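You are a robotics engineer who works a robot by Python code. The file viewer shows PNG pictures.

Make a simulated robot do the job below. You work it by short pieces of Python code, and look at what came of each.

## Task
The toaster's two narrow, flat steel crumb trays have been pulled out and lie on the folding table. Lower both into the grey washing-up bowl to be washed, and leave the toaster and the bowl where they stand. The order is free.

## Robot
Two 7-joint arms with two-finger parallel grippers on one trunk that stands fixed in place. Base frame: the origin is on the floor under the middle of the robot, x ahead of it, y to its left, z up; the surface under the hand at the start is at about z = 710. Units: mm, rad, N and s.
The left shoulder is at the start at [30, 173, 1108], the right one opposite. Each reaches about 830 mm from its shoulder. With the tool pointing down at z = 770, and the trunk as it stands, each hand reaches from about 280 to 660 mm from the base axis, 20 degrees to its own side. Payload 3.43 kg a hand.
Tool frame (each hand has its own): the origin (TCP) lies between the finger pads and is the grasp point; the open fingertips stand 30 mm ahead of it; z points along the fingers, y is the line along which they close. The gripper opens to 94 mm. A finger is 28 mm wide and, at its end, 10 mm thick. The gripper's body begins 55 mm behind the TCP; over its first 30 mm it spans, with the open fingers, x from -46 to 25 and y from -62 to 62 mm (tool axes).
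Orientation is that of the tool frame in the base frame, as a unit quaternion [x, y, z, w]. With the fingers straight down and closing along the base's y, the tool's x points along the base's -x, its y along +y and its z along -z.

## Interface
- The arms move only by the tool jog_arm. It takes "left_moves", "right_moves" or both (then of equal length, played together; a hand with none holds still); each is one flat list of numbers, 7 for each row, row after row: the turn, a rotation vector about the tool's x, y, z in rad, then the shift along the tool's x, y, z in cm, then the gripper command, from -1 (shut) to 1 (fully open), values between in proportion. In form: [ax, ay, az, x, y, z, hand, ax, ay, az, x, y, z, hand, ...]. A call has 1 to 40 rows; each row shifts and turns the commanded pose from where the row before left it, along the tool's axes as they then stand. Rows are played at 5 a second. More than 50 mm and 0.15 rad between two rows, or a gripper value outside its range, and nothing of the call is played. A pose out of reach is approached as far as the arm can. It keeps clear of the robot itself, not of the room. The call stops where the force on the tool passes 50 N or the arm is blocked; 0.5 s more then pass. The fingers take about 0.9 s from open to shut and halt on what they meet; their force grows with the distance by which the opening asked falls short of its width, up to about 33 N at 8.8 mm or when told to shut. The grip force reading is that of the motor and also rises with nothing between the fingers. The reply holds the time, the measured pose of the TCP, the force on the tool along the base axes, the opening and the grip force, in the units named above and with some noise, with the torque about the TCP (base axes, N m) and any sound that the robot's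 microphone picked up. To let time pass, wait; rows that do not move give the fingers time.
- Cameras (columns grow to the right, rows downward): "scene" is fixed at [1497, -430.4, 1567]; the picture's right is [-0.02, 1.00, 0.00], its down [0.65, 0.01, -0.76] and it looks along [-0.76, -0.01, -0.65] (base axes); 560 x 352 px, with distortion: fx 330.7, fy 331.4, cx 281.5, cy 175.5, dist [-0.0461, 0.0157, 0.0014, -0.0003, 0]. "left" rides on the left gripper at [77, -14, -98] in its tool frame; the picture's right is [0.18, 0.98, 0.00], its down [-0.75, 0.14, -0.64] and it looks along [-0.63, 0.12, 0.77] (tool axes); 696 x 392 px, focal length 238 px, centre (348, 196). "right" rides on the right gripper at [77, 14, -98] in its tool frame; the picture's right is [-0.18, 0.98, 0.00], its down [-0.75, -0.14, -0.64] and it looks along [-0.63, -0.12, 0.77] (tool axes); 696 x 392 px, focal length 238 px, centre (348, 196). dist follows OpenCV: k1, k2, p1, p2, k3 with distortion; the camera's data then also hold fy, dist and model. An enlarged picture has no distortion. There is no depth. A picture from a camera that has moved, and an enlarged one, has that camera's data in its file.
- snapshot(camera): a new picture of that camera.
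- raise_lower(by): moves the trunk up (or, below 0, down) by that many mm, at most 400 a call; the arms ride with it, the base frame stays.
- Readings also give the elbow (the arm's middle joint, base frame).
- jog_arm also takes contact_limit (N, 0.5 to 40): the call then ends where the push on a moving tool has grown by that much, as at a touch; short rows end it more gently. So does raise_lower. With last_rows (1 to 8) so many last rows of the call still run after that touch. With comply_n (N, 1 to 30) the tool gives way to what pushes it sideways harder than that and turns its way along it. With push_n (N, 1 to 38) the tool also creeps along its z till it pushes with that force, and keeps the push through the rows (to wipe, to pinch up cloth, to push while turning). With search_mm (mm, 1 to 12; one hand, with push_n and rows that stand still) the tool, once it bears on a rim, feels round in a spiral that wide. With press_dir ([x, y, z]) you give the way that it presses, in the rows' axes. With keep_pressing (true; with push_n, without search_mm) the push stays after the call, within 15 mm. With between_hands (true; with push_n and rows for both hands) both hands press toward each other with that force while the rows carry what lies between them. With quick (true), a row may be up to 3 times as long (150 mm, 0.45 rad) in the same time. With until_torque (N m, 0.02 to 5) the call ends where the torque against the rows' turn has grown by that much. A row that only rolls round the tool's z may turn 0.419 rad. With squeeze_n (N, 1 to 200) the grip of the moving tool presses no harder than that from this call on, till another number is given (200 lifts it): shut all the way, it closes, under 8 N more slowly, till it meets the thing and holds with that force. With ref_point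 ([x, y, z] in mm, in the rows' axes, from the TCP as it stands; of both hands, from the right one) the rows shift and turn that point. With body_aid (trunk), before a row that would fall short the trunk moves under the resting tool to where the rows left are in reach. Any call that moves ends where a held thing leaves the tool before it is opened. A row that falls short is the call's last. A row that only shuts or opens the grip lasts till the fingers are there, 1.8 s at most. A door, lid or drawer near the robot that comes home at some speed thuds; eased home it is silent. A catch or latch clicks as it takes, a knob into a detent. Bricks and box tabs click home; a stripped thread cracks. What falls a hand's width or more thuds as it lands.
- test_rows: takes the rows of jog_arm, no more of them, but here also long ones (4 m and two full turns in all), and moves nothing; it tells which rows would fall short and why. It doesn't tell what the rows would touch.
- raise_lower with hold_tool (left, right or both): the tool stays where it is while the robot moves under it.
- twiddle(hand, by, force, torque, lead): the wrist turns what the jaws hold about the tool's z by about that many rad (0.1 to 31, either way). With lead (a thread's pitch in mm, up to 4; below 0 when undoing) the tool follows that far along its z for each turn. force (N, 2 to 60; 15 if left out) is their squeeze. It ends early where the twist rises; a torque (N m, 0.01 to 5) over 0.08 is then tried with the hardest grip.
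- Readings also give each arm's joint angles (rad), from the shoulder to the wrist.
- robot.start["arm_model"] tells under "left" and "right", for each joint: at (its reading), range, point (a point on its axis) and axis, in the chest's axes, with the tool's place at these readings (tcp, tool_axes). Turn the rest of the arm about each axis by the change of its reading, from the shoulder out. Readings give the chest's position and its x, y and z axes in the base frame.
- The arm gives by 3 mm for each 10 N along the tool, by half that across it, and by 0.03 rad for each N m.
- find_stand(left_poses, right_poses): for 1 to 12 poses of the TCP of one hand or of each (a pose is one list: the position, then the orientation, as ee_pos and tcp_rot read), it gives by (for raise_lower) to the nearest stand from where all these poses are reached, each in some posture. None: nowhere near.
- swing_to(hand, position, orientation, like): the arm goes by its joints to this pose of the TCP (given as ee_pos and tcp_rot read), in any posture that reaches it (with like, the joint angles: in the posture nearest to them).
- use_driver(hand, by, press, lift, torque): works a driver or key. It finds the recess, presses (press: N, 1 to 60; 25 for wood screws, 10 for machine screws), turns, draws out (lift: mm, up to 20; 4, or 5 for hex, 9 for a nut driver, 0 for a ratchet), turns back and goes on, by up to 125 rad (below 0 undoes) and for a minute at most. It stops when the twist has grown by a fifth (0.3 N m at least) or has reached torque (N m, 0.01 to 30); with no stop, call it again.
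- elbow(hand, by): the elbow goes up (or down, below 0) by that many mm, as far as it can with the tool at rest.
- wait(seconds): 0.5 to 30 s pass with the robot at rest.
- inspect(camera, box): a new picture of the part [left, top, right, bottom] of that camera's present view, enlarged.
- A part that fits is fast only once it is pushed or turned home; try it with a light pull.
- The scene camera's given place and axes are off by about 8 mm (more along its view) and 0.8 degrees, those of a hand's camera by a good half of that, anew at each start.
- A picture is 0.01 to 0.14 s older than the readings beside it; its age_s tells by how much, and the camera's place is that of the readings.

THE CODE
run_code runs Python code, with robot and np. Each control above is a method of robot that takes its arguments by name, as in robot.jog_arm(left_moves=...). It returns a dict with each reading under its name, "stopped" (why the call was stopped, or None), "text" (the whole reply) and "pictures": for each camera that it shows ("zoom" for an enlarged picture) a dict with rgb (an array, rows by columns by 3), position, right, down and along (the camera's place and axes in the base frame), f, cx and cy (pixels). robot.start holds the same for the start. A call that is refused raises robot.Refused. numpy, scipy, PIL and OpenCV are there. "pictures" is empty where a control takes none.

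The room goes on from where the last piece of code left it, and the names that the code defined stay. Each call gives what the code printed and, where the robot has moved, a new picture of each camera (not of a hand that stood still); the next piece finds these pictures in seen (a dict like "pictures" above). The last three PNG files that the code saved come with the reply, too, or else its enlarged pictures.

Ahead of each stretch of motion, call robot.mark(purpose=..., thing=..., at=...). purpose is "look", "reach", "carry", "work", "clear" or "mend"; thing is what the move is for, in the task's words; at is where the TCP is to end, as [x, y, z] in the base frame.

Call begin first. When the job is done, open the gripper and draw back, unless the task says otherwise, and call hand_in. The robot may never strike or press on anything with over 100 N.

Request:
begin()

```text
The code runs in /workdir/runs/start0.
time: 0.0
left_ee_pos: [429.2, -29.3, 1109.0]
left_tcp_rot: [0.0, 1.0, 0.0, 0.0]
left_wrist_force: [0.3, 0.3, -0.6]
left_torque: [0.04, 0.03, -0.04]
left_finger_gap: 94.1
left_gripper_force: 0.1
left_joint angles: [-0.595, 0.576, -0.021, 1.555, -0.298, 1.22, 0.709]
left_elbow: [201.9, 150.2, 1382.0]
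right_ee_pos: [328.4, -392.4, 1132.1]
right_tcp_rot: [-0.001, 1.0, 0.0, 0.0]
right_wrist_force: [0.1, -0.3, 0.6]
right_torque: [-0.01, -0.02, 0.02]
right_finger_gap: 93.8
right_gripper_force: 0.1
right_joint angles: [0.405, -0.028, 0.002, 1.826, -0.342, 1.222, -0.304]
right_elbow: [56.1, -297.5, 1409.5]
trunk travel left (down, up): [-225.0, 185.0]
chest position: [0.6, 0.6, 1108.3]
chest axes: [[1.0, 0.0, 0.0], [0.0, 1.0, 0.0], [0.0, 0.0, 1.0]]
at 0 s; pictures: scene, right, left
```

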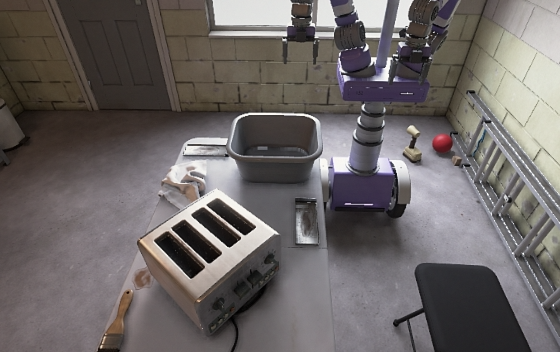

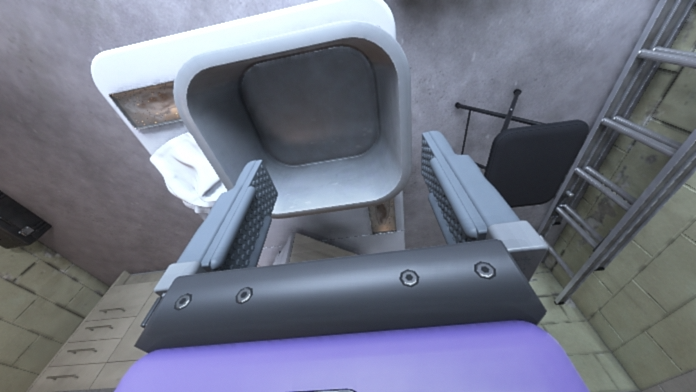

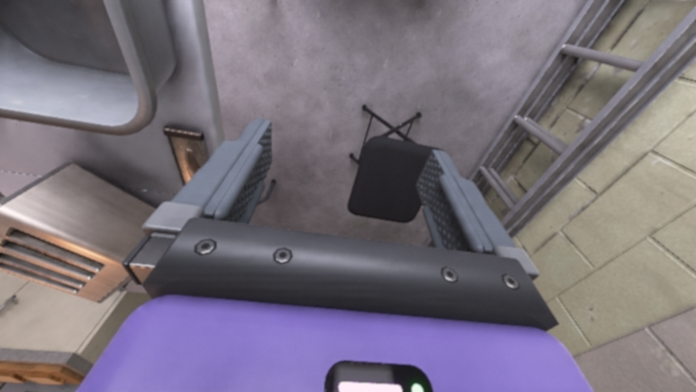

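```python
import numpy as np, cv2
from PIL import Image
print(robot.start.keys())
for k,p in robot.start['pictures'].items():
    print(k,{a:b for a,b in p.items() if a!='rgb'})
print(robot.start['arm_model'])
z1=robot.inspect(camera='scene',box=[270,185,350,255])
z2=robot.inspect(camera='scene',box=[165,120,245,180])
z3=robot.inspect(camera='scene',box=[170,95,340,215])
for z in (z1,z2,z3):
    print({a:b for a,b in z['pictures']['zoom'].items() if a!='rgb'}, z['pictures']['zoom']['rgb'].shape)
```

```text
dict_keys(['stopped', 'text', 'time', 'left_ee_pos', 'left_tcp_rot', 'left_wrist_force', 'left_torque', 'left_finger_gap', 'left_gripper_force', 'left_joint angles', 'left_elbow', 'right_ee_pos', 'right_tcp_rot', 'right_wrist_force', 'right_torque', 'right_finger_gap', 'right_gripper_force', 'right_joint angles', 'right_elbow', 'trunk travel left (down, up)', 'chest position', 'chest axes', 'pictures', 'arm_model'])
scene {'position': array([1497. , -430.4, 1567. ]), 'right': array([-0.0177,  0.9998,  0.    ]), 'down': array([ 0.6528,  0.0116, -0.7574]), 'along': array([-0.7573, -0.0134, -0.6529]), 'f': 330.7, 'cx': 281.5, 'cy': 175.5, 'fy': 331.4, 'dist': array([-0.0461,  0.0157,  0.0014, -0.0003,  0.    ]), 'model': 'radial', 'age_s': 0.048}
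right {'position': array([ 251.5, -379.4, 1230.3]), 'right': array([1.851e-01, 9.827e-01, 6.000e-04]), 'down': array([ 0.7536, -0.1423,  0.6417]), 'along': array([ 0.6307, -0.1182, -0.7669]), 'f': 238.0, 'cx': 348.0, 'cy': 196.0, 'age_s': 0.041}
left {'position': array([ 351.9,  -43. , 1205.8]), 'right': array([-1.844e-01,  9.828e-01, -8.000e-04]), 'down': array([0.753 , 0.1418, 0.6426]), 'along': array([ 0.6317,  0.118 , -0.7662]), 'f': 238.0, 'cx': 348.0, 'cy': 196.0, 'age_s': 0.045}
{'left': {'at': [-0.59463, 0.57648, -0.02147, 1.55579, -0.2988, 1.21999, 0.7086], 'range': [[-2.25147, 2.25147], [-1.46608, 2.05949], [-2.56563, 2.56563], [0.03491, 2.56563], [-2.86234, 2.86234], [-2.00713, 2.00713], [-3.00197, 3.00197]], 'point': [[30.0, 119.2, -148.5], [30.0, 173.4, 0.0], [73.7, 173.5, 86.3], [200.7, 152.0, 275.0], [284.2, 94.1, 274.1], [428.5, -29.6, 204.6], [428.5, -29.6, 134.6]], 'axis': [[0.0, 0.3429, 0.9394], [0.5602, 0.7782, -0.2841], [-0.4516, -0.0006, -0.8923], [0.5451, 0.7914, -0.2765], [-0.713, 0.6112, 0.3437], [0.6508, 0.7593, 0.0], [0.0, 0.0001, 1.0]], 'slides': [False, False, False, False, False, False, False], 'tcp': [428.5, -29.6, -0.4], 'tool_axes': [[-1.0, 0.0, 0.0], [0.0, 1.0, -0.0001], [0.0, -0.0001, -1.0]]}, 'right': {'at': [0.40422, -0.02793, 0.0014, 1.82579, -0.34226, 1.22103, -0.30421], 'range': [[-2.25147, 2.25147], [-1.46608, 2.05949], [-2.56563, 2.56563], [0.03491, 2.56563], [-2.86234, 2.86234], [-2.00713, 2.00713], [-3.00197, 3.00197]], 'point': [[30.0, -119.2, -148.5], [30.0, -173.4, 0.0], [27.5, -205.6, 91.2], [54.4, -294.0, 300.1], [147.1, -335.6, 298.9], [328.5, -392.6, 229.6], [328.5, -392.6, 159.6]], 'axis': [[0.0, 0.3429, -0.9394], [0.3932, 0.8637, 0.3153], [-0.0256, -0.3325, 0.9428], [0.3919, 0.8642, 0.3154], [0.8964, -0.2815, -0.3425],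 [0.2996, 0.9541, 0.0], [0.0001, 0.0, -1.0]], 'slides': [False, False, False, False, False, False, False], 'tcp': [328.5, -392.6, 24.6], 'tool_axes': [[-1.0, 0.0001, -0.0001], [0.0001, 1.0, 0.0], [0.0001, 0.0, -1.0]]}}
{'position': array([1497. , -430.4, 1567. ]), 'right': array([-0.0177,  0.9998,  0.    ]), 'down': array([ 0.6528,  0.0116, -0.7574]), 'along': array([-0.7573, -0.0134, -0.6529]), 'f': 1650.5, 'cx': 137.0, 'cy': -47.3, 'age_s': 0.048} (350, 560, 3)
{'position': array([1497. , -430.4, 1567. ]), 'right': array([-0.0177,  0.9998,  0.    ]), 'down': array([ 0.6528,  0.0116, -0.7574]), 'along': array([-0.7573, -0.0134, -0.6529]), 'f': 1918.0, 'cx': 725.8, 'cy': 324.0, 'age_s': 0.048} (350, 560, 3)
{'position': array([1497. , -430.4, 1567. ]), 'right': array([-0.0177,  0.9998,  0.    ]), 'down': array([ 0.6528,  0.0116, -0.7574]), 'along': array([-0.7573, -0.0134, -0.6529]), 'f': 959.6, 'cx': 357.7, 'cy': 235.2, 'age_s': 0.048} (350, 560, 3)
at 0 s; pictures: 002_zoom.png, 003_zoom.png, 004_zoom.png
```

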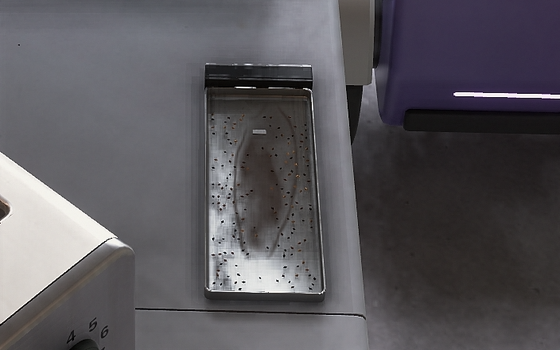

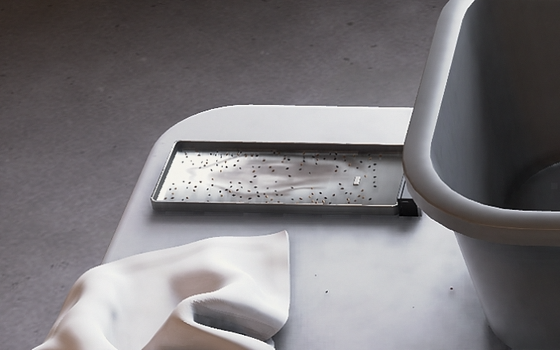

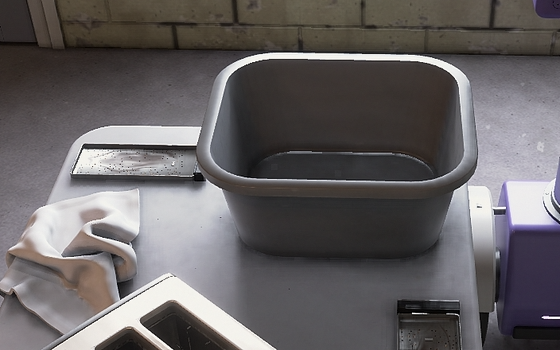

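```python
def ray(p,u,v):
    if 'dist' in p:
        K=np.array([[p['f'],0,p['cx']],[0,p.get('fy',p['f']),p['cy']],[0,0,1]])
        xy=cv2.undistortPoints(np.array([[[u,v]]],float),K,np.array(p['dist']))[0,0]
    else:
        xy=[(u-p['cx'])/p['f'],(v-p['cy'])/p['f']]
    d=xy[0]*np.array(p['right'])+xy[1]*np.array(p['down'])+np.array(p['along'])
    return np.array(p['position'],float),d/np.linalg.norm(d)
def bp(p,u,v,z):
    o,d=ray(p,u,v); return o+d*(z-o[2])/d[2]
def proj(p,X):
    r=np.array(X,float)-p['position']
    x,y,z=r@p['right'],r@p['down'],r@p['along']
    x/=z;y/=z
    if 'dist' in p:
        k1,k2,p1,p2,k3=p['dist']; r2=x*x+y*y
        f=1+k1*r2+k2*r2*r2
        x,y=x*f+2*p1*x*y+p2*(r2+2*x*x), y*f+p1*(r2+2*y*y)+2*p2*x*y
    return np.array([p['f']*x+p['cx'],p.get('fy',p['f'])*y+p['cy']])
def tri(obs):
    A=np.zeros((3,3));b=np.zeros(3)
    for p,u,v in obs:
        o,d=ray(p,u,v);M=np.eye(3)-np.outer(d,d);A+=M;b+=M@o
    X=np.linalg.solve(A,b)
    return X,[np.round(proj(p,X)-[u,v],1) for p,u,v in obs]
np.set_printoptions(precision=1,suppress=True)
Z1,Z2,Z3=[z['pictures']['zoom'] for z in (z1,z2,z3)]
print('tray A')
for uv in [(205,88),(311,90),(325,293),(205,291)]: print(uv,bp(Z1,*uv,718))
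for uv in [(205,65),(312,67)]: print(uv,bp(Z1,*uv,728))
print('tray B')
for uv in [(177,142),(151,201),(398,206),(404,146)]: print(uv,bp(Z2,*uv,718))
for uv in [(398,216),(418,216)]: print(uv,bp(Z2,*uv,710))
r1=robot.inspect(camera='right',box=[70,40,230,160])
r2=robot.inspect(camera='right',box=[320,170,440,260])
l1=robot.inspect(camera='left',box=[130,100,250,200])
```

```text
tray A
(205, 88) [ 660.4 -396.3  718. ]
(311, 90) [ 661.1 -320.2  718. ]
(325, 293) [ 841.4 -322.4  718. ]
(205, 291) [ 841.2 -398.7  718. ]
(205, 65) [ 647.1 -396.4  728. ]
(312, 67) [ 647.7 -319.3  728. ]
tray B
(177, 142) [ 307.3 -869.6  718. ]
(151, 201) [ 381.7 -871.2  718. ]
(398, 206) [ 384.6 -689.4  718. ]
(404, 146) [ 309.5 -695.9  718. ]
(398, 216) [ 386.1 -690.1  710. ]
(418, 216) [ 385.9 -675.5  710. ]
at 0 s; pictures: 005_zoom.png, 006_zoom.png, 007_zoom.png
```

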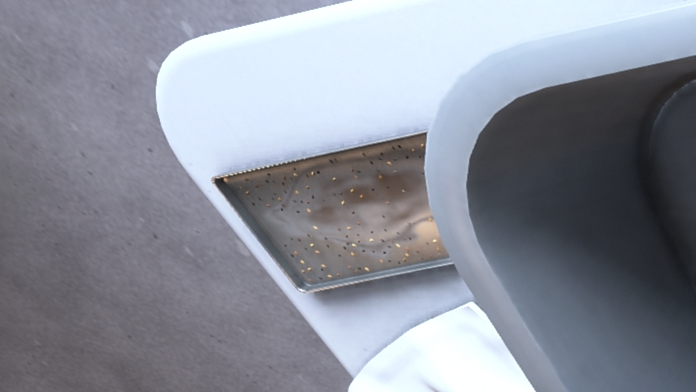

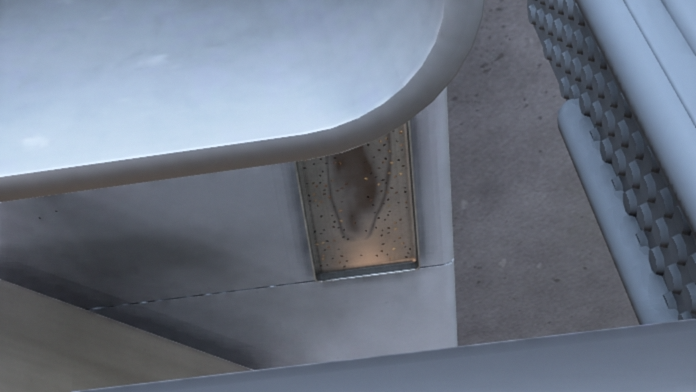

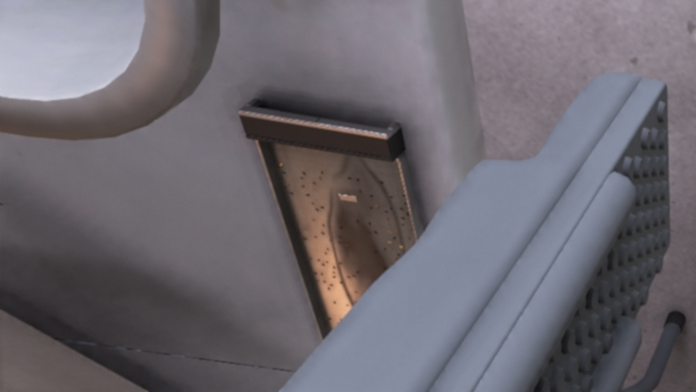

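```python
R1,R2,L1=[z['pictures']['zoom'] for z in (r1,r2,l1)]
print('B far-left corner (near robot)',tri([(Z2,177,142),(R1,215,178)]))
print('B corner 2',tri([(Z2,151,201),(R1,301,293)]))
print('A end corner -y',tri([(Z1,205,292),(R2,316,281)]))
print('A end corner +y',tri([(Z1,325,294),(R2,417,268)]))
print('A handle -y',tri([(Z1,205,65),(L1,250,101)]))
print('A handle +y',tri([(Z1,312,67),(L1,399,123)]))
print('A rim by handle -y',tri([(Z1,205,88),(L1,257,142)]))
print('A rim by handle +y',tri([(Z1,311,90),(L1,398,160)]))
S=robot.start['pictures']
for n in ('right','left','scene'):
    im=Image.fromarray(S[n]['rgb']); im=im.resize((im.width*2,im.height*2),Image.LANCZOS); im.save(f'{n}2.png')
```

```text
B far-left corner (near robot) (array([ 312.2, -872.5,  727.8]), [array([-7.7, -6.9]), array([15.9, -1.5])])
B corner 2 (array([ 387.2, -874.2,  729. ]), [array([-8.9, -7.7]), array([15.1, -2.5])])
A end corner -y (array([ 844.3, -404.3,  721.4]), [array([-8.5, -0.5]), array([ 7.5, -0.7])])
A end corner +y (array([ 844.9, -329.1,  720.9]), [array([-9.8,  0.3]), array([ 8.7, -0.2])])
A handle -y (array([ 635. , -394.4,  714.7]), [array([2. , 1.3]), array([-3.9, -1.2])])
A handle +y (array([ 634.1, -316.2,  713.6]), [array([1.6, 0.8]), array([-2.6, -0.9])])
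A rim by handle -y (array([ 659.5, -395.5,  716.4]), [array([1. , 0.6]), array([-1.7, -0.5])])
A rim by handle +y (array([ 657.8, -319.6,  714.6]), [array([0.2, 0.1]), array([-0.2, -0.1])])
at 0 s; pictures: right2.png, left2.png, scene2.png
```

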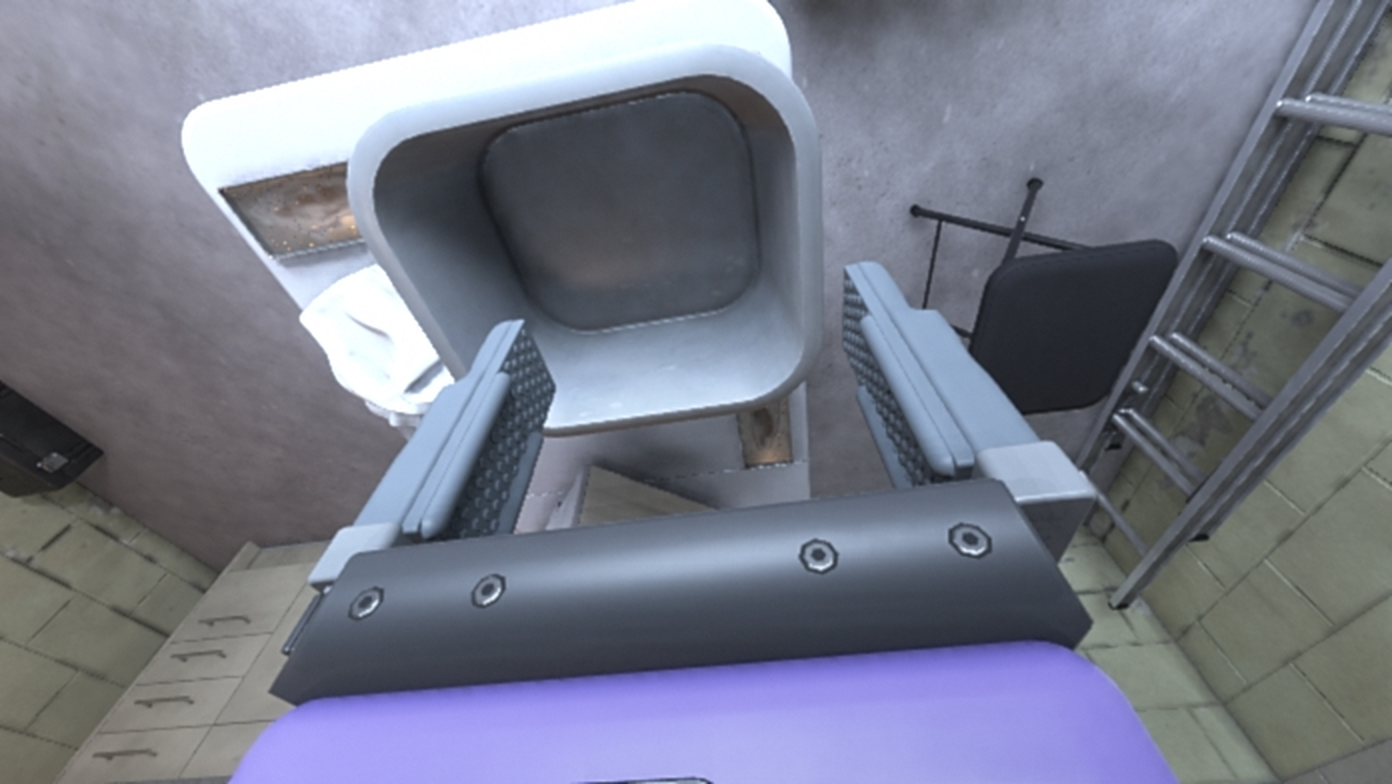

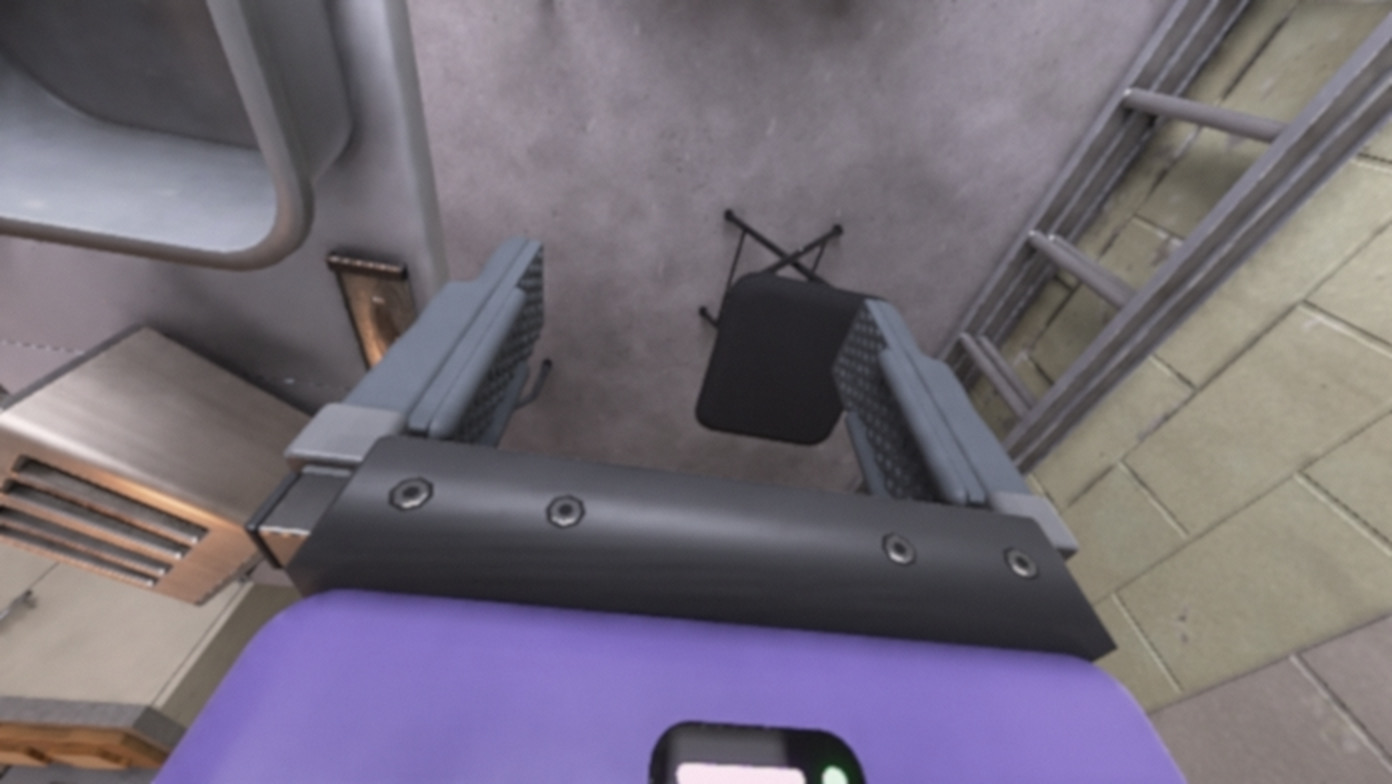

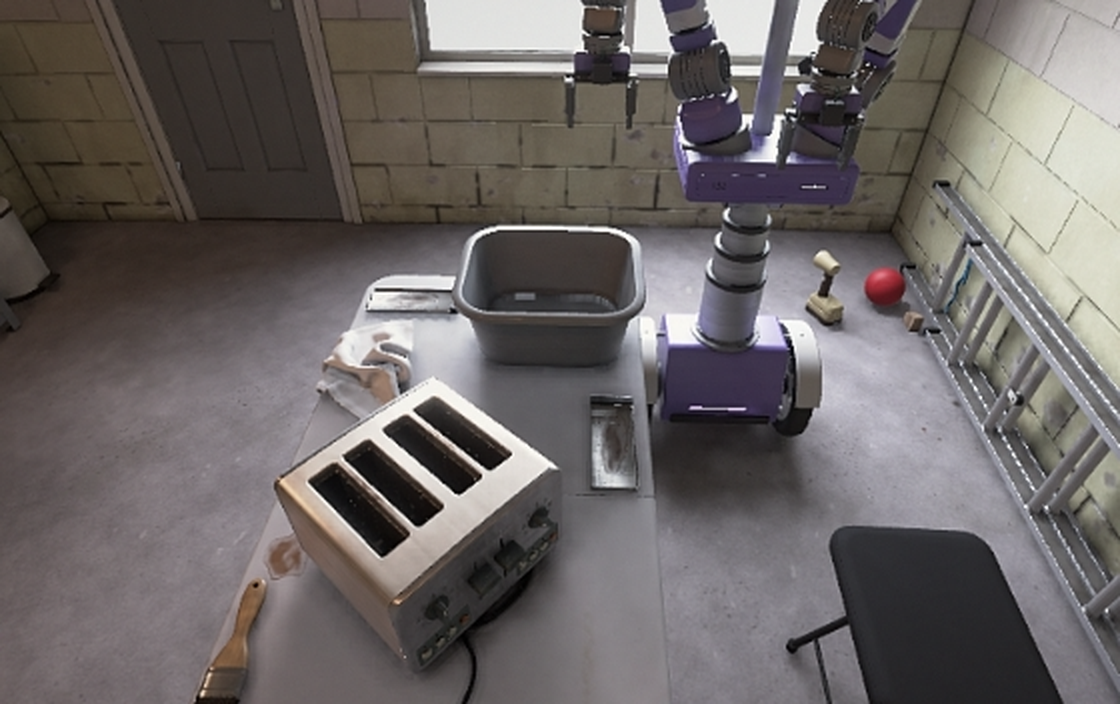

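```python
def ortho(p,z,xr,yr,s=1.0):
    # rows: x growing downward; cols: y growing rightward
    xs=np.arange(xr[0],xr[1],s); ys=np.arange(yr[0],yr[1],s)
    X,Y=np.meshgrid(xs,ys,indexing='ij')
    r=np.stack([X,Y,np.full_like(X,z)],-1)-p['position']
    x,y,w=r@p['right'],r@p['down'],r@p['along']
    x=x/w;y=y/w
    if 'dist' in p:
        k1,k2,p1,p2,k3=p['dist']; r2=x*x+y*y
        f=1+k1*r2+k2*r2*r2
        x,y=x*f+2*p1*x*y+p2*(r2+2*x*x), y*f+p1*(r2+2*y*y)+2*p2*x*y
    u=p['f']*x+p['cx'];v=p.get('fy',p['f'])*y+p['cy']
    u[w<=0]=-1
    return cv2.remap(np.ascontiguousarray(p['rgb']),u.astype('f4'),v.astype('f4'),cv2.INTER_CUBIC)
def grid(im,xr,yr,s,step=50):
    im=im.copy()
    for x in range(int(np.ceil(xr[0]/step)*step),int(xr[1]),step):
        r=int(round((x-xr[0])/s)); ov=im.copy(); cv2.line(ov,(0,r),(im.shape[1],r),(0,255,0),1); im=cv2.addWeighted(ov,.3,im,.7,0); cv2.putText(im,str(x),(0,r),0,.35,(255,255,0),1)
    for y in range(int(np.ceil(yr[0]/step)*step),int(yr[1]),step):
        c=int(round((y-yr[0])/s)); ov=im.copy(); cv2.line(ov,(c,0),(c,im.shape[0]),(0,255,0),1); im=cv2.addWeighted(ov,.3,im,.7,0); cv2.putText(im,str(y),(c-14,10),0,.35,(255,255,0),1)
    return im
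xr=(200,700);yr=(-720,-240)
for z in (850,880):
    ims=[grid(ortho(p,z,xr,yr),xr,yr,1) for p in (Z3,S['right'],S['left'])]
    Image.fromarray(np.hstack(ims)).save(f'o{z}.png')
xr=(200,950);yr=(-950,-240)
ims=[grid(ortho(p,712,xr,yr),xr,yr,1) for p in (S['scene'],S['right'])]
Image.fromarray(np.hstack(ims)).save(f'o712.png')
```

```text
at 0 s; pictures: o850.png, o880.png, o712.png
```

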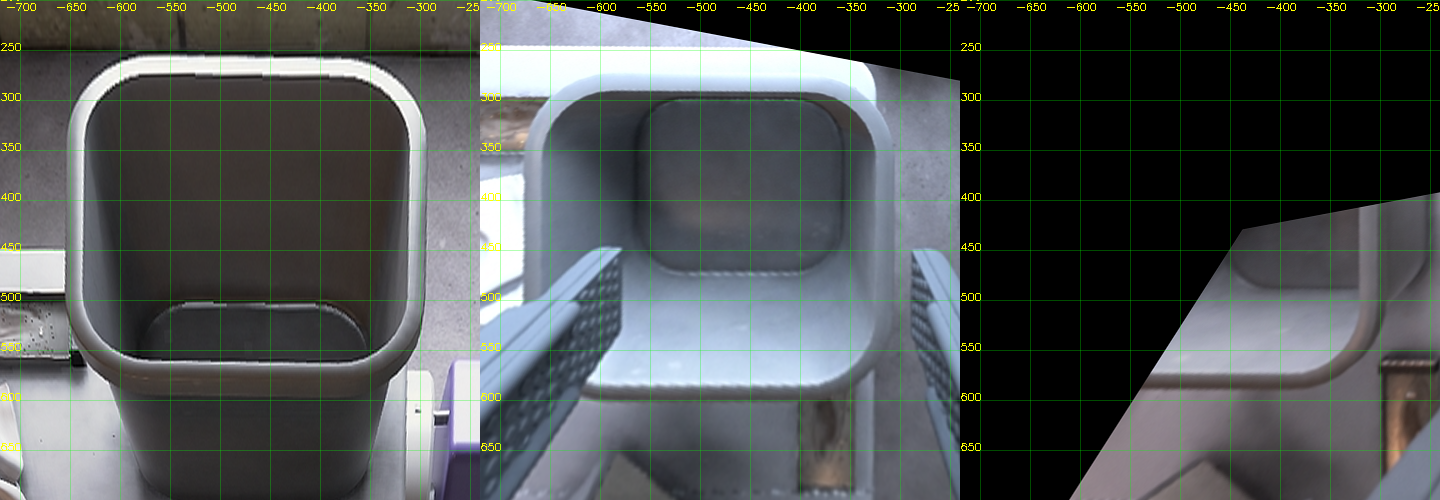

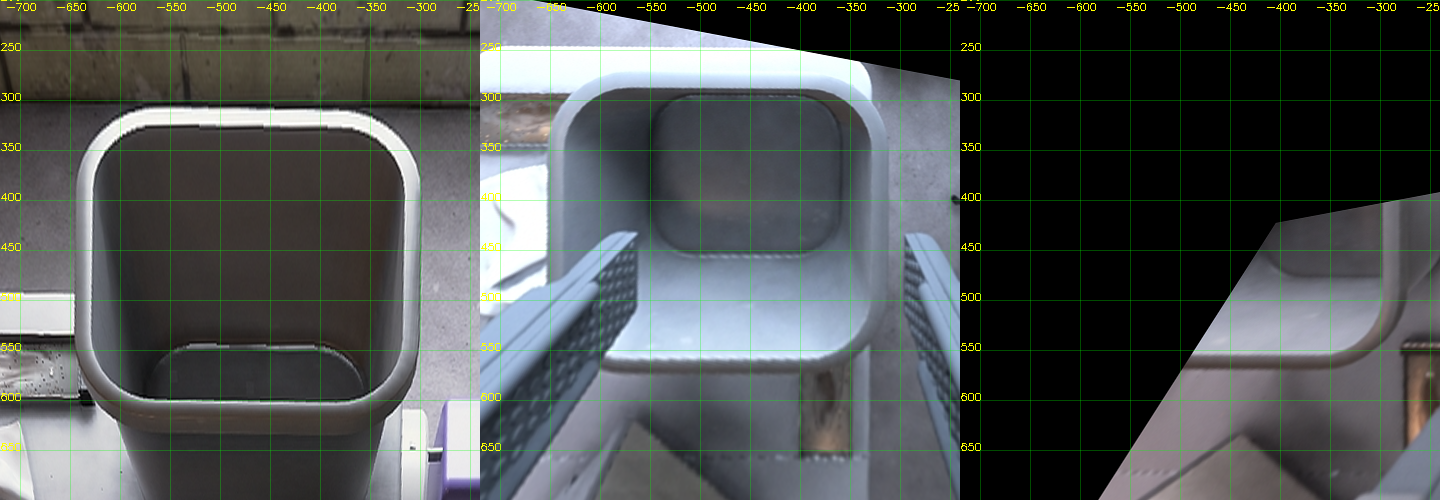

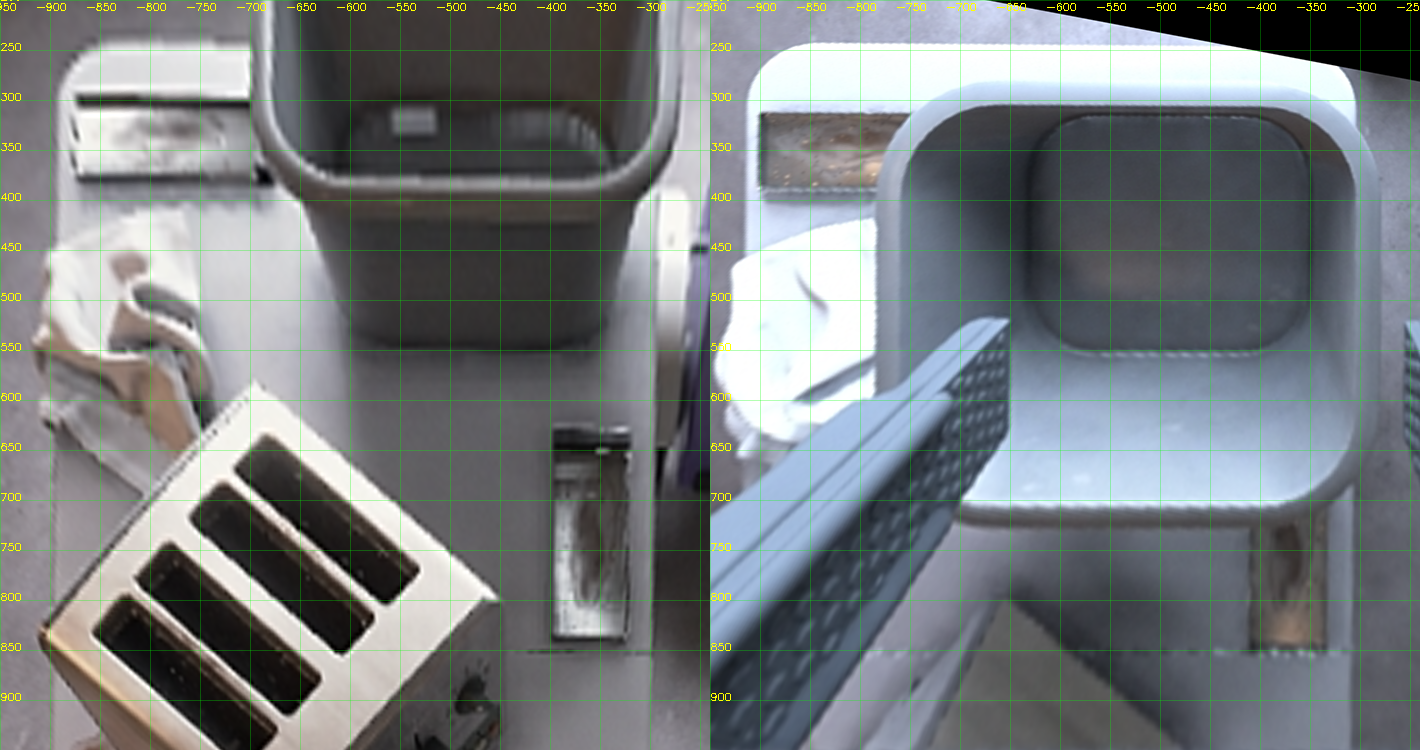

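```python
h1=robot.inspect(camera='scene',box=[255,0,355,70])
h2=robot.inspect(camera='scene',box=[360,0,480,95])
h3=robot.inspect(camera='scene',box=[310,0,430,110])
H1,H2,H3=[z['pictures']['zoom'] for z in (h1,h2,h3)]
for d in (-30,0,55,85,135,205):
    print(d,proj(H1,[328.4,-392.4,1132+d]),proj(H2,[429.2,-29.3,1109+d]))
print(H1['f'],H2['f'])
```

```text
-30 [243.1 309.8] [217.7 299.5]
0 [244.4 269.3] [225.5 269.5]
55 [246.9 191.5] [240.4 211.6]
85 [248.4 146.9] [249.  178.4]
135 [251.   68.9] [264.1 120.2]
205 [254.8 -48.4] [286.9  32.1]
1604.9 1165.5
at 0 s; pictures: 008_zoom.png, 009_zoom.png, 010_zoom.png
```

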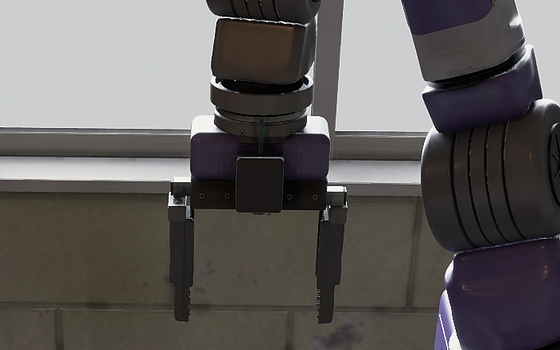

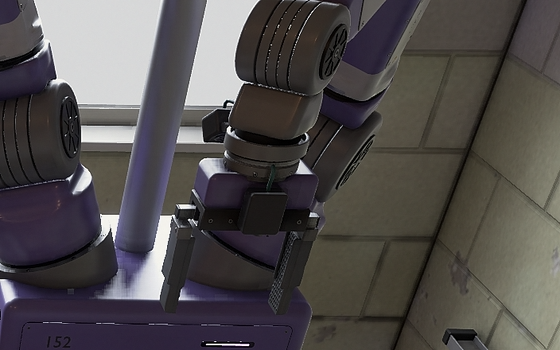

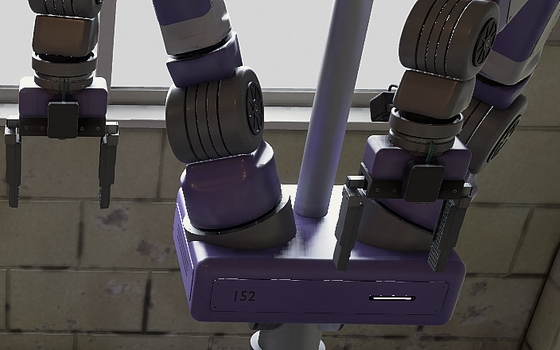

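```python
from scipy.spatial.transform import Rotation as Rot
from scipy.optimize import least_squares
AM=robot.start['arm_model']['right']
q0=np.array(AM['at']);PT=np.array(AM['point']);AX=np.array(AM['axis']);AX/=np.linalg.norm(AX,axis=1)[:,None]
RG=np.array(AM['range']);T0=np.array(AM['tcp']);R0=Rot.from_matrix(np.array(AM['tool_axes']).T).as_matrix()
def fk(q,cz):
    R=np.eye(3);t=np.array([0,0,cz],float);pts=[];axs=[]
    for i in range(7):
        pts.append(R@PT[i]+t);axs.append(R@AX[i])
        Ri=Rot.from_rotvec(AX[i]*(q[i]-q0[i])).as_matrix()
        t=R@(PT[i]-Ri@PT[i])+t;R=R@Ri
    return R@T0+t,R@R0,np.array(pts),np.array(axs)
def ik(P,R,cz,qi,w=0.0):
    def f(q):
        p,r,pts,_=fk(q,cz)
        return np.r_[p-P,200*Rot.from_matrix(r@R.T).as_rotvec(),0.5*(q-qi)]
    s=least_squares(f,np.clip(qi,RG[:,0]+.021,RG[:,1]-.021),bounds=(RG[:,0]+.02,RG[:,1]-.02))
    return s.x,np.linalg.norm(s.fun[:6])
def Rz(a): return Rot.from_euler('z',a,degrees=True).as_matrix()
def Ry(a): return Rot.from_euler('y',a,degrees=True).as_matrix()
RD=np.diag([-1.,1,-1])
def ori(az,tilt,flip=False):
    # fingers point down and toward azimuth az by tilt; camera under (toward the robot) unless flip
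    R=Rz(az)@Ry(-tilt)@RD
    return R@Rz(180) if flip else R
# bowl surface samples
def rrect(cx,cy,hx,hy,r,n=120):
    out=[]
    for sx,sy,a0 in((1,1,0),(-1,1,90),(-1,-1,180),(1,-1,270)):
        for a in np.radians(np.linspace(a0,a0+90,12)):
            out.append([cx+sx*(hx-r)+r*np.cos(a),cy+sy*(hy-r)+r*np.sin(a)])
    out=np.array(out+[out[0]]);s=np.r_[0,np.cumsum(np.linalg.norm(np.diff(out,axis=0),axis=1))]
    u=np.linspace(0,s[-1],n,endpoint=False)
    return np.c_[np.interp(u,s,out[:,0]),np.interp(u,s,out[:,1])]
BC=np.array([430,-482.]);RIM=862
def bowl_pts():
    L=[]
    for z,hx,hy,r in [(RIM-3,158,180,85),(RIM-18,159,181,86),(RIM,150,172,78),(RIM-3,143,164,70)]+[(z,120+23*(z-715)/145,140+24*(z-715)/145,55+15*(z-715)/145) for z in range(720,855,12)]:
        a=rrect(*BC,hx,hy,r,200);L.append(np.c_[a,np.full(len(a),z)])
    return np.vstack(L)
BP=bowl_pts()
def sbox(p,lo,hi):
    c=(np.array(lo)+hi)/2;h=(np.array(hi)-lo)/2;d=np.abs(p-c)-h
    return np.linalg.norm(np.maximum(d,0),axis=1)+np.minimum(d.max(1),0)
def scyl(p,c,a,r,h):
    d=p-c;t=d@a;rr=np.linalg.norm(d-np.outer(t,a),axis=1);e=np.c_[rr-r,np.abs(t)-h]
    return np.linalg.norm(np.maximum(e,0),axis=1)+np.minimum(e.max(1),0)
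def hand_clear(P,R,pts=None):
    p=((BP if pts is None else pts)-P)@R
    return dict(fing=sbox(p,[-14,-62,-55],[14,62,30]).min(),rail=sbox(p,[-25,-62,-78],[25,62,-55]).min(),body=sbox(p,[-29,-48,-118],[29,48,-75]).min(),
      plate=sbox(p,[-46,-17,-95],[-25,17,-55]).min(),link=scyl(p,np.array([0,0,-150.]),np.array([0,0,1.]),40,35).min(),
      cam=(np.linalg.norm(p-[84,15,-107],axis=1)-32).min(),wrist=(np.linalg.norm(p-[0,0,-205],axis=1)-52).min())
def arm_clear(q,cz):
    P,R,pts,axs=fk(q,cz);d=hand_clear(P,R)
    d['wrist']=scyl(BP,pts[5],axs[5],44,44).min()
    d['fore']=scyl(BP,pts[5]-axs[4]*150,axs[4],46,130).min()
    d['elbow']=(np.linalg.norm(BP-pts[3],axis=1)-65).min()
    return d
SH=np.array([30,-173.4])
def opt(name,Pf,azs,ss):
    for flip in (False,True):
        res=[]
        for s in ss:
          for az in azs:
            for tilt in range(6,46,2):
                R=ori(az,tilt,flip);P=Pf(s).astype(float);P[2]=712+30*np.cos(np.radians(tilt))+14*np.sin(np.radians(tilt))
                W=P-205*R[:,2];h=np.linalg.norm(W[:2]-SH)
                if h>606: continue
                c=hand_clear(P,R);k=min(c,key=c.get)
                res.append((round(c[k]),k,s,az,tilt,round(h),W.round()))
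        res.sort(key=lambda r:-r[0])
        print(name,'flip',flip)
        for r in res[:6]:print('  ',r)
opt('A',lambda s:np.array([s,-360,0]),[0,-8],range(650,760,10))
opt('B',lambda s:np.array([349,s,0]),[-90,-82],range(-700,-830,-10))
```

```text
A flip False
   (13, 'cam', 710, -8, 30, 604, array([ 608., -346.,  923.]))
   (10, 'wrist', 720, -8, 34, 601, array([ 606., -344.,  915.]))
   (9, 'link', 710, -8, 32, 598, array([ 602., -345.,  919.]))
   (8, 'wrist', 730, -8, 36, 605, array([ 611., -343.,  910.]))
   (7, 'wrist', 720, 0, 34, 605, array([ 605., -360.,  915.]))
   (6, 'cam', 700, -8, 28, 600, array([ 605., -347.,  926.]))
A flip True
   (14, 'link', 710, -8, 30, 604, array([ 608., -346.,  923.]))
   (12, 'link', 690, -8, 24, 603, array([ 607., -348.,  932.]))
   (11, 'link', 700, -8, 28, 600, array([ 605., -347.,  926.]))
   (10, 'wrist', 720, -8, 34, 601, array([ 606., -344.,  915.]))
   (9, 'link', 710, -8, 32, 598, array([ 602., -345.,  919.]))
   (8, 'link', 700, 0, 28, 603, array([ 604., -360.,  926.]))
B flip False
   (15, 'cam', -810, -82, 34, 605, array([ 333., -696.,  915.]))
   (8, 'wrist', -810, -82, 36, 599, array([ 332., -691.,  910.]))
   (7, 'wrist', -820, -82, 38, 602, array([ 331., -695.,  906.]))
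   (6, 'cam', -800, -82, 32, 601, array([ 334., -692.,  919.]))
   (5, 'cam', -800, -82, 34, 596, array([ 333., -686.,  915.]))
   (4, 'cam', -800, -90, 34, 603, array([ 349., -685.,  915.]))
B flip True
   (21, 'link', -790, -82, 28, 604, array([ 336., -695.,  926.]))
   (19, 'link', -770, -82, 22, 605, array([ 338., -694.,  935.]))
   (18, 'link', -780, -82, 26, 602, array([ 336., -691.,  929.]))
   (16, 'link', -790, -82, 30, 598, array([ 335., -688.,  923.]))
   (16, 'wrist', -800, -82, 32, 601, array([ 334., -692.,  919.]))
   (15, 'link', -760, -82, 20, 603, array([ 339., -691.,  938.]))
at 0 s; pictures: none, as the robot has not moved
```

```python
def quat(R): return Rot.from_matrix(R).as_quat().tolist()
def gp(x,y,az,tilt,flip=True):
    R=ori(az,tilt,flip);P=np.array([x,y,711+30*np.cos(np.radians(tilt))+14*np.sin(np.radians(tilt))]);return P,R
for nm,a in [('A',(710,-360,0,30)),('A',(710,-360,0,28)),('A',(710,-360,0,26)),('A',(710,-360,0,24)),('A',(710,-360,-6,27)),('B',(349,-780,-85,26)),('B',(349,-780,-85,23)),('B',(349,-780,-85,20))]:
    P,R=gp(*a);W=P-205*R[:,2]
    r=robot.find_stand(right_poses=[list(map(float,P))+quat(R)])
    c=hand_clear(P,R)
    print(nm,a,'h',np.linalg.norm(W[:2]-SH).round(),'Wz',W[2].round(),'clear',round(min(c.values())),min(c,key=c.get),'|',r['text'])
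```

```text
A (710, -360, 0, 30) h 607.0 Wz 922.0 clear 11 link | by: None
A (710, -360, 0, 28) h 613.0 Wz 925.0 clear 16 link | by: None
A (710, -360, 0, 26) h 619.0 Wz 928.0 clear 22 link | by: None
A (710, -360, 0, 24) h 625.0 Wz 931.0 clear 27 link | by: None
A (710, -360, -6, 27) h 613.0 Wz 927.0 clear 21 link | by: None
B (349, -780, -85, 26) h 603.0 Wz 928.0 clear 17 link | by: None
B (349, -780, -85, 23) h 612.0 Wz 933.0 clear 25 link | by: None
B (349, -780, -85, 20) h 621.0 Wz 937.0 clear 32 link | by: None
at 0 s; pictures: scene
```

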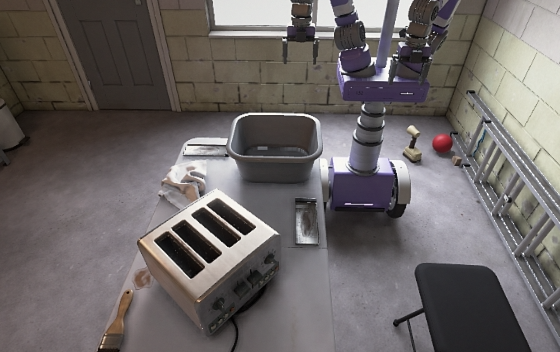

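```python
for flip in (False,True):
  for nm,x,y,az in [('A',710,-360,0),('B',349,-780,-85)]:
    for tilt in (26,30,34,38,44,50):
        P,R=gp(x,y,az,tilt,flip);W=P-205*R[:,2]
        r=robot.find_stand(right_poses=[list(map(float,P))+quat(R)])
        print(nm,flip,tilt,'h',np.linalg.norm(W[:2]-SH).round(),'Wz',W[2].round(),'|',r['text'])
```

```text
A False 26 h 619.0 Wz 928.0 | by: None
A False 30 h 607.0 Wz 922.0 | by: None
A False 34 h 595.0 Wz 914.0 | by: None
A False 38 h 584.0 Wz 905.0 | by: -200.0
A False 44 h 569.0 Wz 890.0 | by: -200.0
A False 50 h 555.0 Wz 873.0 | by: -200.0
B False 26 h 603.0 Wz 928.0 | by: None
B False 30 h 592.0 Wz 922.0 | by: -200.0
B False 34 h 581.0 Wz 914.0 | by: -200.0
B False 38 h 571.0 Wz 905.0 | by: -200.0
B False 44 h 557.0 Wz 890.0 | by: -200.0
B False 50 h 544.0 Wz 873.0 | by: -200.0
A True 26 h 619.0 Wz 928.0 | by: None
A True 30 h 607.0 Wz 922.0 | by: None
A True 34 h 595.0 Wz 914.0 | by: None
A True 38 h 584.0 Wz 905.0 | by: -200.0
A True 44 h 569.0 Wz 890.0 | by: -200.0
A True 50 h 555.0 Wz 873.0 | by: -200.0
B True 26 h 603.0 Wz 928.0 | by: None
B True 30 h 592.0 Wz 922.0 | by: -200.0
B True 34 h 581.0 Wz 914.0 | by: -200.0
B True 38 h 571.0 Wz 905.0 | by: -200.0
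B True 44 h 557.0 Wz 890.0 | by: -200.0
B True 50 h 544.0 Wz 873.0 | by: -200.0
at 0 s; pictures: scene
```

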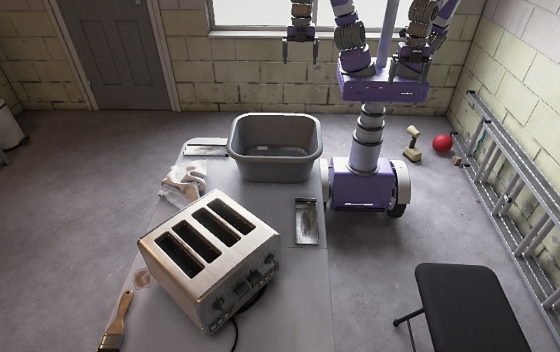

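```python
def cur(r): return np.array(r['right_ee_pos'],float),Rot.from_quat(r['right_tcp_rot']).as_matrix()
def rows_from(P,R,poses):
    out=[]
    for Pn,Rn,g in poses:
        out+=list(Rot.from_matrix(R.T@Rn).as_rotvec())+list(R.T@(np.array(Pn)-P)/10)+[g]
        P,R=np.array(Pn,float),Rn
    return [float(v) for v in out]
P0,Rs=cur(robot.start)
for tilt in (24,28,32):
    P,R=gp(349,-780,-85,tilt,True)
    ps=[((P0+P)/2+[0,0,100],ori(-130,0,True),1),(P+[0,0,170],R,1),(P,R,1)]
    print(tilt,robot.test_rows(right_moves=rows_from(P0,Rs,ps))['text'])
for tilt in (28,32):
    P,R=gp(710,-360,0,tilt,True)
    ps=[((P0+P)/2+[0,0,100],ori(90,0,True),1),(P+[0,0,170],R,1),(P,R,1)]
    print(tilt,robot.test_rows(right_moves=rows_from(P0,Rs,ps))['text'])
```

```text
24 right hand would fall short: row 3 (row 3: the arm is stretched; short by 38.0 mm and 0.0 rad; the last pose is in reach with the trunk moved by -50.0 mm; with body_aid the robot looks for a place from which the rows are in reach)
28 every row is in reach
32 every row is in reach
28 right hand would fall short: row 3 (row 3: the arm is stretched; short by 53.0 mm and 0.0 rad; the last pose is in reach with the trunk moved by -100.0 mm; with body_aid the robot looks for a place from which the rows are in reach)
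32 right hand would fall short: row 3 (row 3: the arm is stretched; short by 11.0 mm and 0.0 rad; the last pose is in reach with the trunk moved by -50.0 mm; with body_aid the robot looks for a place from which the rows are in reach)
at 0 s; pictures: scene
```

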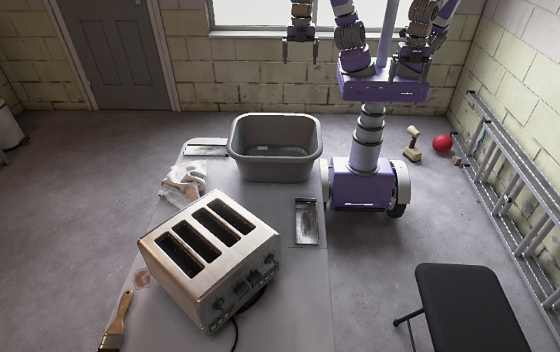

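```python
from scipy.interpolate import PchipInterpolator
def path(wps,step=38.,rstep=0.125,flip=True,ease=True):
    # wps rows: x,y,z,az,tilt,grip
    w=np.array(wps,float)
    def cost(a,b):
        ang=np.hypot(np.radians(b[3]-a[3]),np.radians(b[4]-a[4]))
        return max(np.linalg.norm(b[:3]-a[:3])/step,ang/rstep,1e-6)
    s=np.r_[0,np.cumsum([cost(a,b) for a,b in zip(w,w[1:])])]
    f=PchipInterpolator(s,w,axis=0)
    u=np.linspace(0,s[-1],600);d=f(u)
    c=np.r_[0,np.cumsum([cost(a,b) for a,b in zip(d,d[1:])])]
    n=int(np.ceil(c[-1]))+(2 if ease else 0)
    v=np.ones(n)
    if ease and n>=4: v[0]=v[-1]=.35; v[1]=v[-2]=.75
    t=np.cumsum(v)/v.sum()*c[-1]
    return [(p[:3],ori(p[3],p[4],flip),float(np.clip(p[5],-1,1))) for p in f(np.interp(t,c,u))]
def check(ps,cz,q,tray=None):
    for P,R,g in ps:
        q,e=ik(P,R,cz,q);c=arm_clear(q,cz);W=P-205*R[:,2]
        if tray is not None:
            lo,hi,Rt=tray
            c['tray']=sbox(((BP-P)@R)@Rt,lo,hi).min()
        k=min(c,key=c.get)
        print(P,'reach',np.linalg.norm(W-[30,-173.4,cz]).round(),'err',round(e,1),k,round(c[k]),'q',np.array2string(q,precision=2))
    return q
wB=[(328.4,-392.4,1007,180,0,1),(332,-590,975,228,14,1),(336,-740,915,266,23,1),(340,-774,845,273,24,1)]
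psB=path(wB)
q=check(psB,983,q0)
check(path([wB[-1],(349,-780,744,273,24,1)]),983,q);
```

```text
[ 328.5 -402.  1006.6] reach 442.0 err 0.0 fing 115 q [ 0.41 -0.01 -0.01  1.8  -0.34  1.23 -0.37]
[ 328.8 -422.5 1005.2] reach 455.0 err 0.0 fing 116 q [ 0.44  0.03 -0.03  1.74 -0.35  1.26 -0.5 ]
[ 329.3 -449.8 1002.3] reach 472.0 err 0.0 fing 113 q [ 0.47  0.08 -0.05  1.65 -0.36  1.3  -0.67]
[ 329.7 -476.9  998.4] reach 488.0 err 0.0 fing 109 q [ 0.51  0.14 -0.06  1.57 -0.39  1.32 -0.83]
[ 330.2 -503.9  993.7] reach 503.0 err 0.0 fing 104 q [ 0.54  0.19 -0.07  1.5  -0.41  1.33 -0.99]
[ 330.8 -530.9  988.3] reach 516.0 err 0.0 fing 97 q [ 0.58  0.25 -0.08  1.42 -0.44  1.34 -1.14]
[ 331.3 -557.7  982.5] reach 528.0 err 0.0 fing 90 q [ 0.61  0.3  -0.08  1.35 -0.46  1.33 -1.28]
[ 331.9 -584.5  976.3] reach 539.0 err 0.0 fing 83 q [ 0.65  0.34 -0.08  1.29 -0.49  1.31 -1.43]
[ 332.4 -610.8  970. ] reach 549.0 err 0.0 fing 76 q [ 0.69  0.39 -0.08  1.22 -0.51  1.28 -1.57]
[ 332.9 -636.4  963.4] reach 558.0 err 0.0 fing 69 q [ 0.73  0.43 -0.07  1.16 -0.53  1.25 -1.71]
[ 333.4 -661.9  955.7] reach 566.0 err 0.0 fing 61 q [ 0.77  0.48 -0.06  1.1  -0.54  1.2  -1.85]
[ 334.  -687.5  946.3] reach 573.0 err 0.0 fing 60 q [ 0.82  0.52 -0.04  1.04 -0.55  1.15 -1.99]
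[ 334.8 -713.8  933.5] reach 581.0 err 0.0 fing 66 q [ 0.88  0.58 -0.01  0.97 -0.55  1.09 -2.14]
[ 336.1 -741.7  913.4] reach 591.0 err 0.0 fing 82 q [ 0.94  0.66  0.02  0.88 -0.54  1.04 -2.29]
[ 337.9 -760.1  882.4] reach 597.0 err 0.0 plate 65 q [ 0.98  0.74  0.04  0.82 -0.53  0.98 -2.38]
[ 339.3 -769.9  857. ] reach 601.0 err 0.0 plate 52 q [ 1.01  0.8   0.05  0.78 -0.53  0.95 -2.42]
[ 340. -774.  845.] reach 603.0 err 0.0 plate 50 q [ 1.02  0.83  0.06  0.75 -0.53  0.93 -2.44]
[ 341.  -774.7  834. ] reach 603.0 err 0.0 plate 46 q [ 1.02  0.85  0.06  0.75 -0.53  0.92 -2.43]
[ 343.1 -776.1  810.3] reach 604.0 err 0.0 plate 38 q [ 1.02  0.9   0.05  0.73 -0.53  0.89 -2.42]
[ 345.9 -777.9  778.7] reach 608.0 err 0.0 plate 34 q [ 1.03  0.97  0.05  0.69 -0.54  0.86 -2.41]
[ 348.  -779.3  755. ] reach 611.0 err 0.0 link 26 q [ 1.03  1.03  0.05  0.64 -0.54  0.84 -2.41]
[ 349. -780.  744.] reach 613.0 err 0.0 wrist 20 q [ 1.03  1.06  0.05  0.61 -0.54  0.84 -2.42]
at 0 s; pictures: none, as the robot has not moved
```

```python
def show(r):
    P,R=cur(r)
    print('t',r['time'],'stop',r['stopped'],'P',P,'z-axis',np.round(R[:,2],3).tolist(),'y-axis',np.round(R[:,1],3).tolist())
    print('F',r['right_wrist_force'],'T',r['right_torque'],'gap',r['right_finger_gap'],'gf',r['right_gripper_force'],'q',r['right_joint angles'],'elbow',r['right_elbow'],'chest',r['chest position'])
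    if 'sound' in r['text'] or 'heard' in r['text']: print(r['text'])
robot.mark(purpose='reach',thing='crumb tray beside the cloth',at=[349,-780,744])
r=robot.raise_lower(by=-125);show(r)
P,R=cur(r)
wB[0]=(*P,180,0,1);psB=path(wB)
rows=rows_from(P,R,psB)
t=robot.test_rows(right_moves=rows)['text'];print(t)
if 'every row is in reach' in t:
    r=robot.jog_arm(right_moves=rows);show(r)
```

```text
t 2.1 stop None P [ 328.7 -391.7 1008.2] z-axis [0.0, 0.0, -1.0] y-axis [-0.002, 1.0, 0.0]
F [0.0, 0.1, -0.2] T [0.02, 0.03, 0.0] gap 93.8 gf 0.0 q [0.475, -0.028, 0.068, 1.829, -0.34, 1.216, -0.307] elbow [56.9, -293.7, 1282.2] chest [0.5, 0.3, 983.8]
every row is in reach
t 5.8 stop None P [ 340.2 -775.   843.2] z-axis [0.022, -0.404, -0.915] y-axis [-0.999, -0.054, -0.0]
F [-0.2, 0.3, 0.1] T [0.02, -0.02, -0.01] gap 93.8 gf 0.1 q [1.025, 0.846, 0.079, 0.724, -0.536, 0.949, -2.443] elbow [168.7, -449.2, 1084.7] chest [0.6, 0.2, 983.7]
at 6 s; pictures: scene, right, left
```

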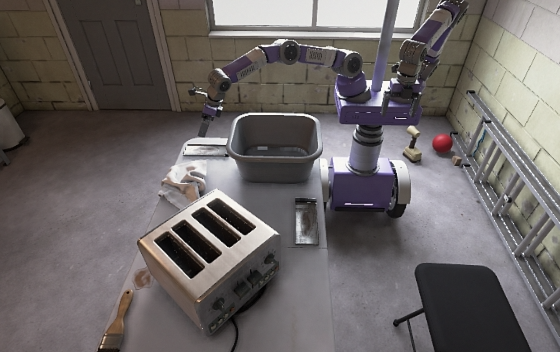

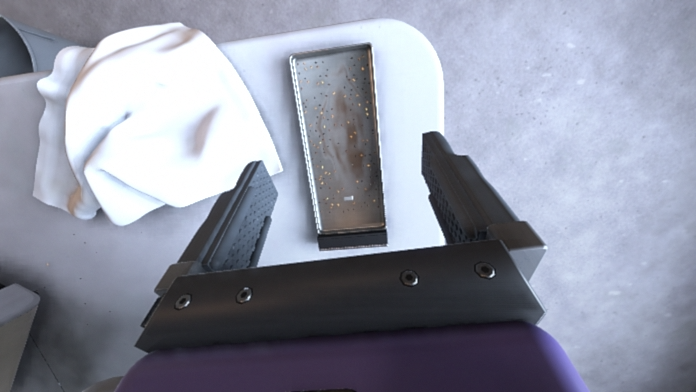

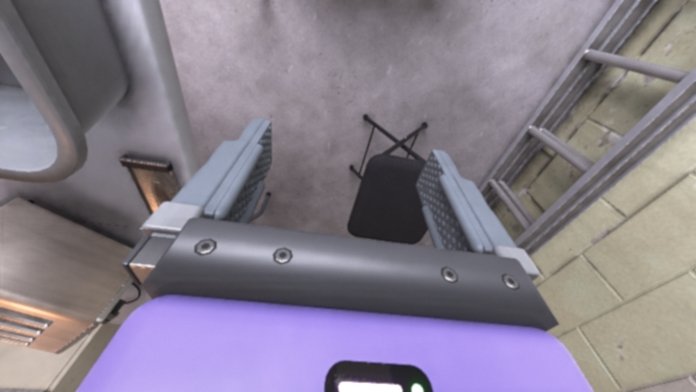

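```python
rB=r;SB=dict(seen)
a=robot.inspect(camera='right',box=[270,30,410,110]);A1=a['pictures']['zoom']
a=robot.inspect(camera='right',box=[285,190,425,270]);A2=a['pictures']['zoom']
a=robot.inspect(camera='scene',box=[160,60,300,170]);A3=a['pictures']['zoom']
```

```text
at 6 s; pictures: 055_zoom.png, 056_zoom.png, 057_zoom.png
```

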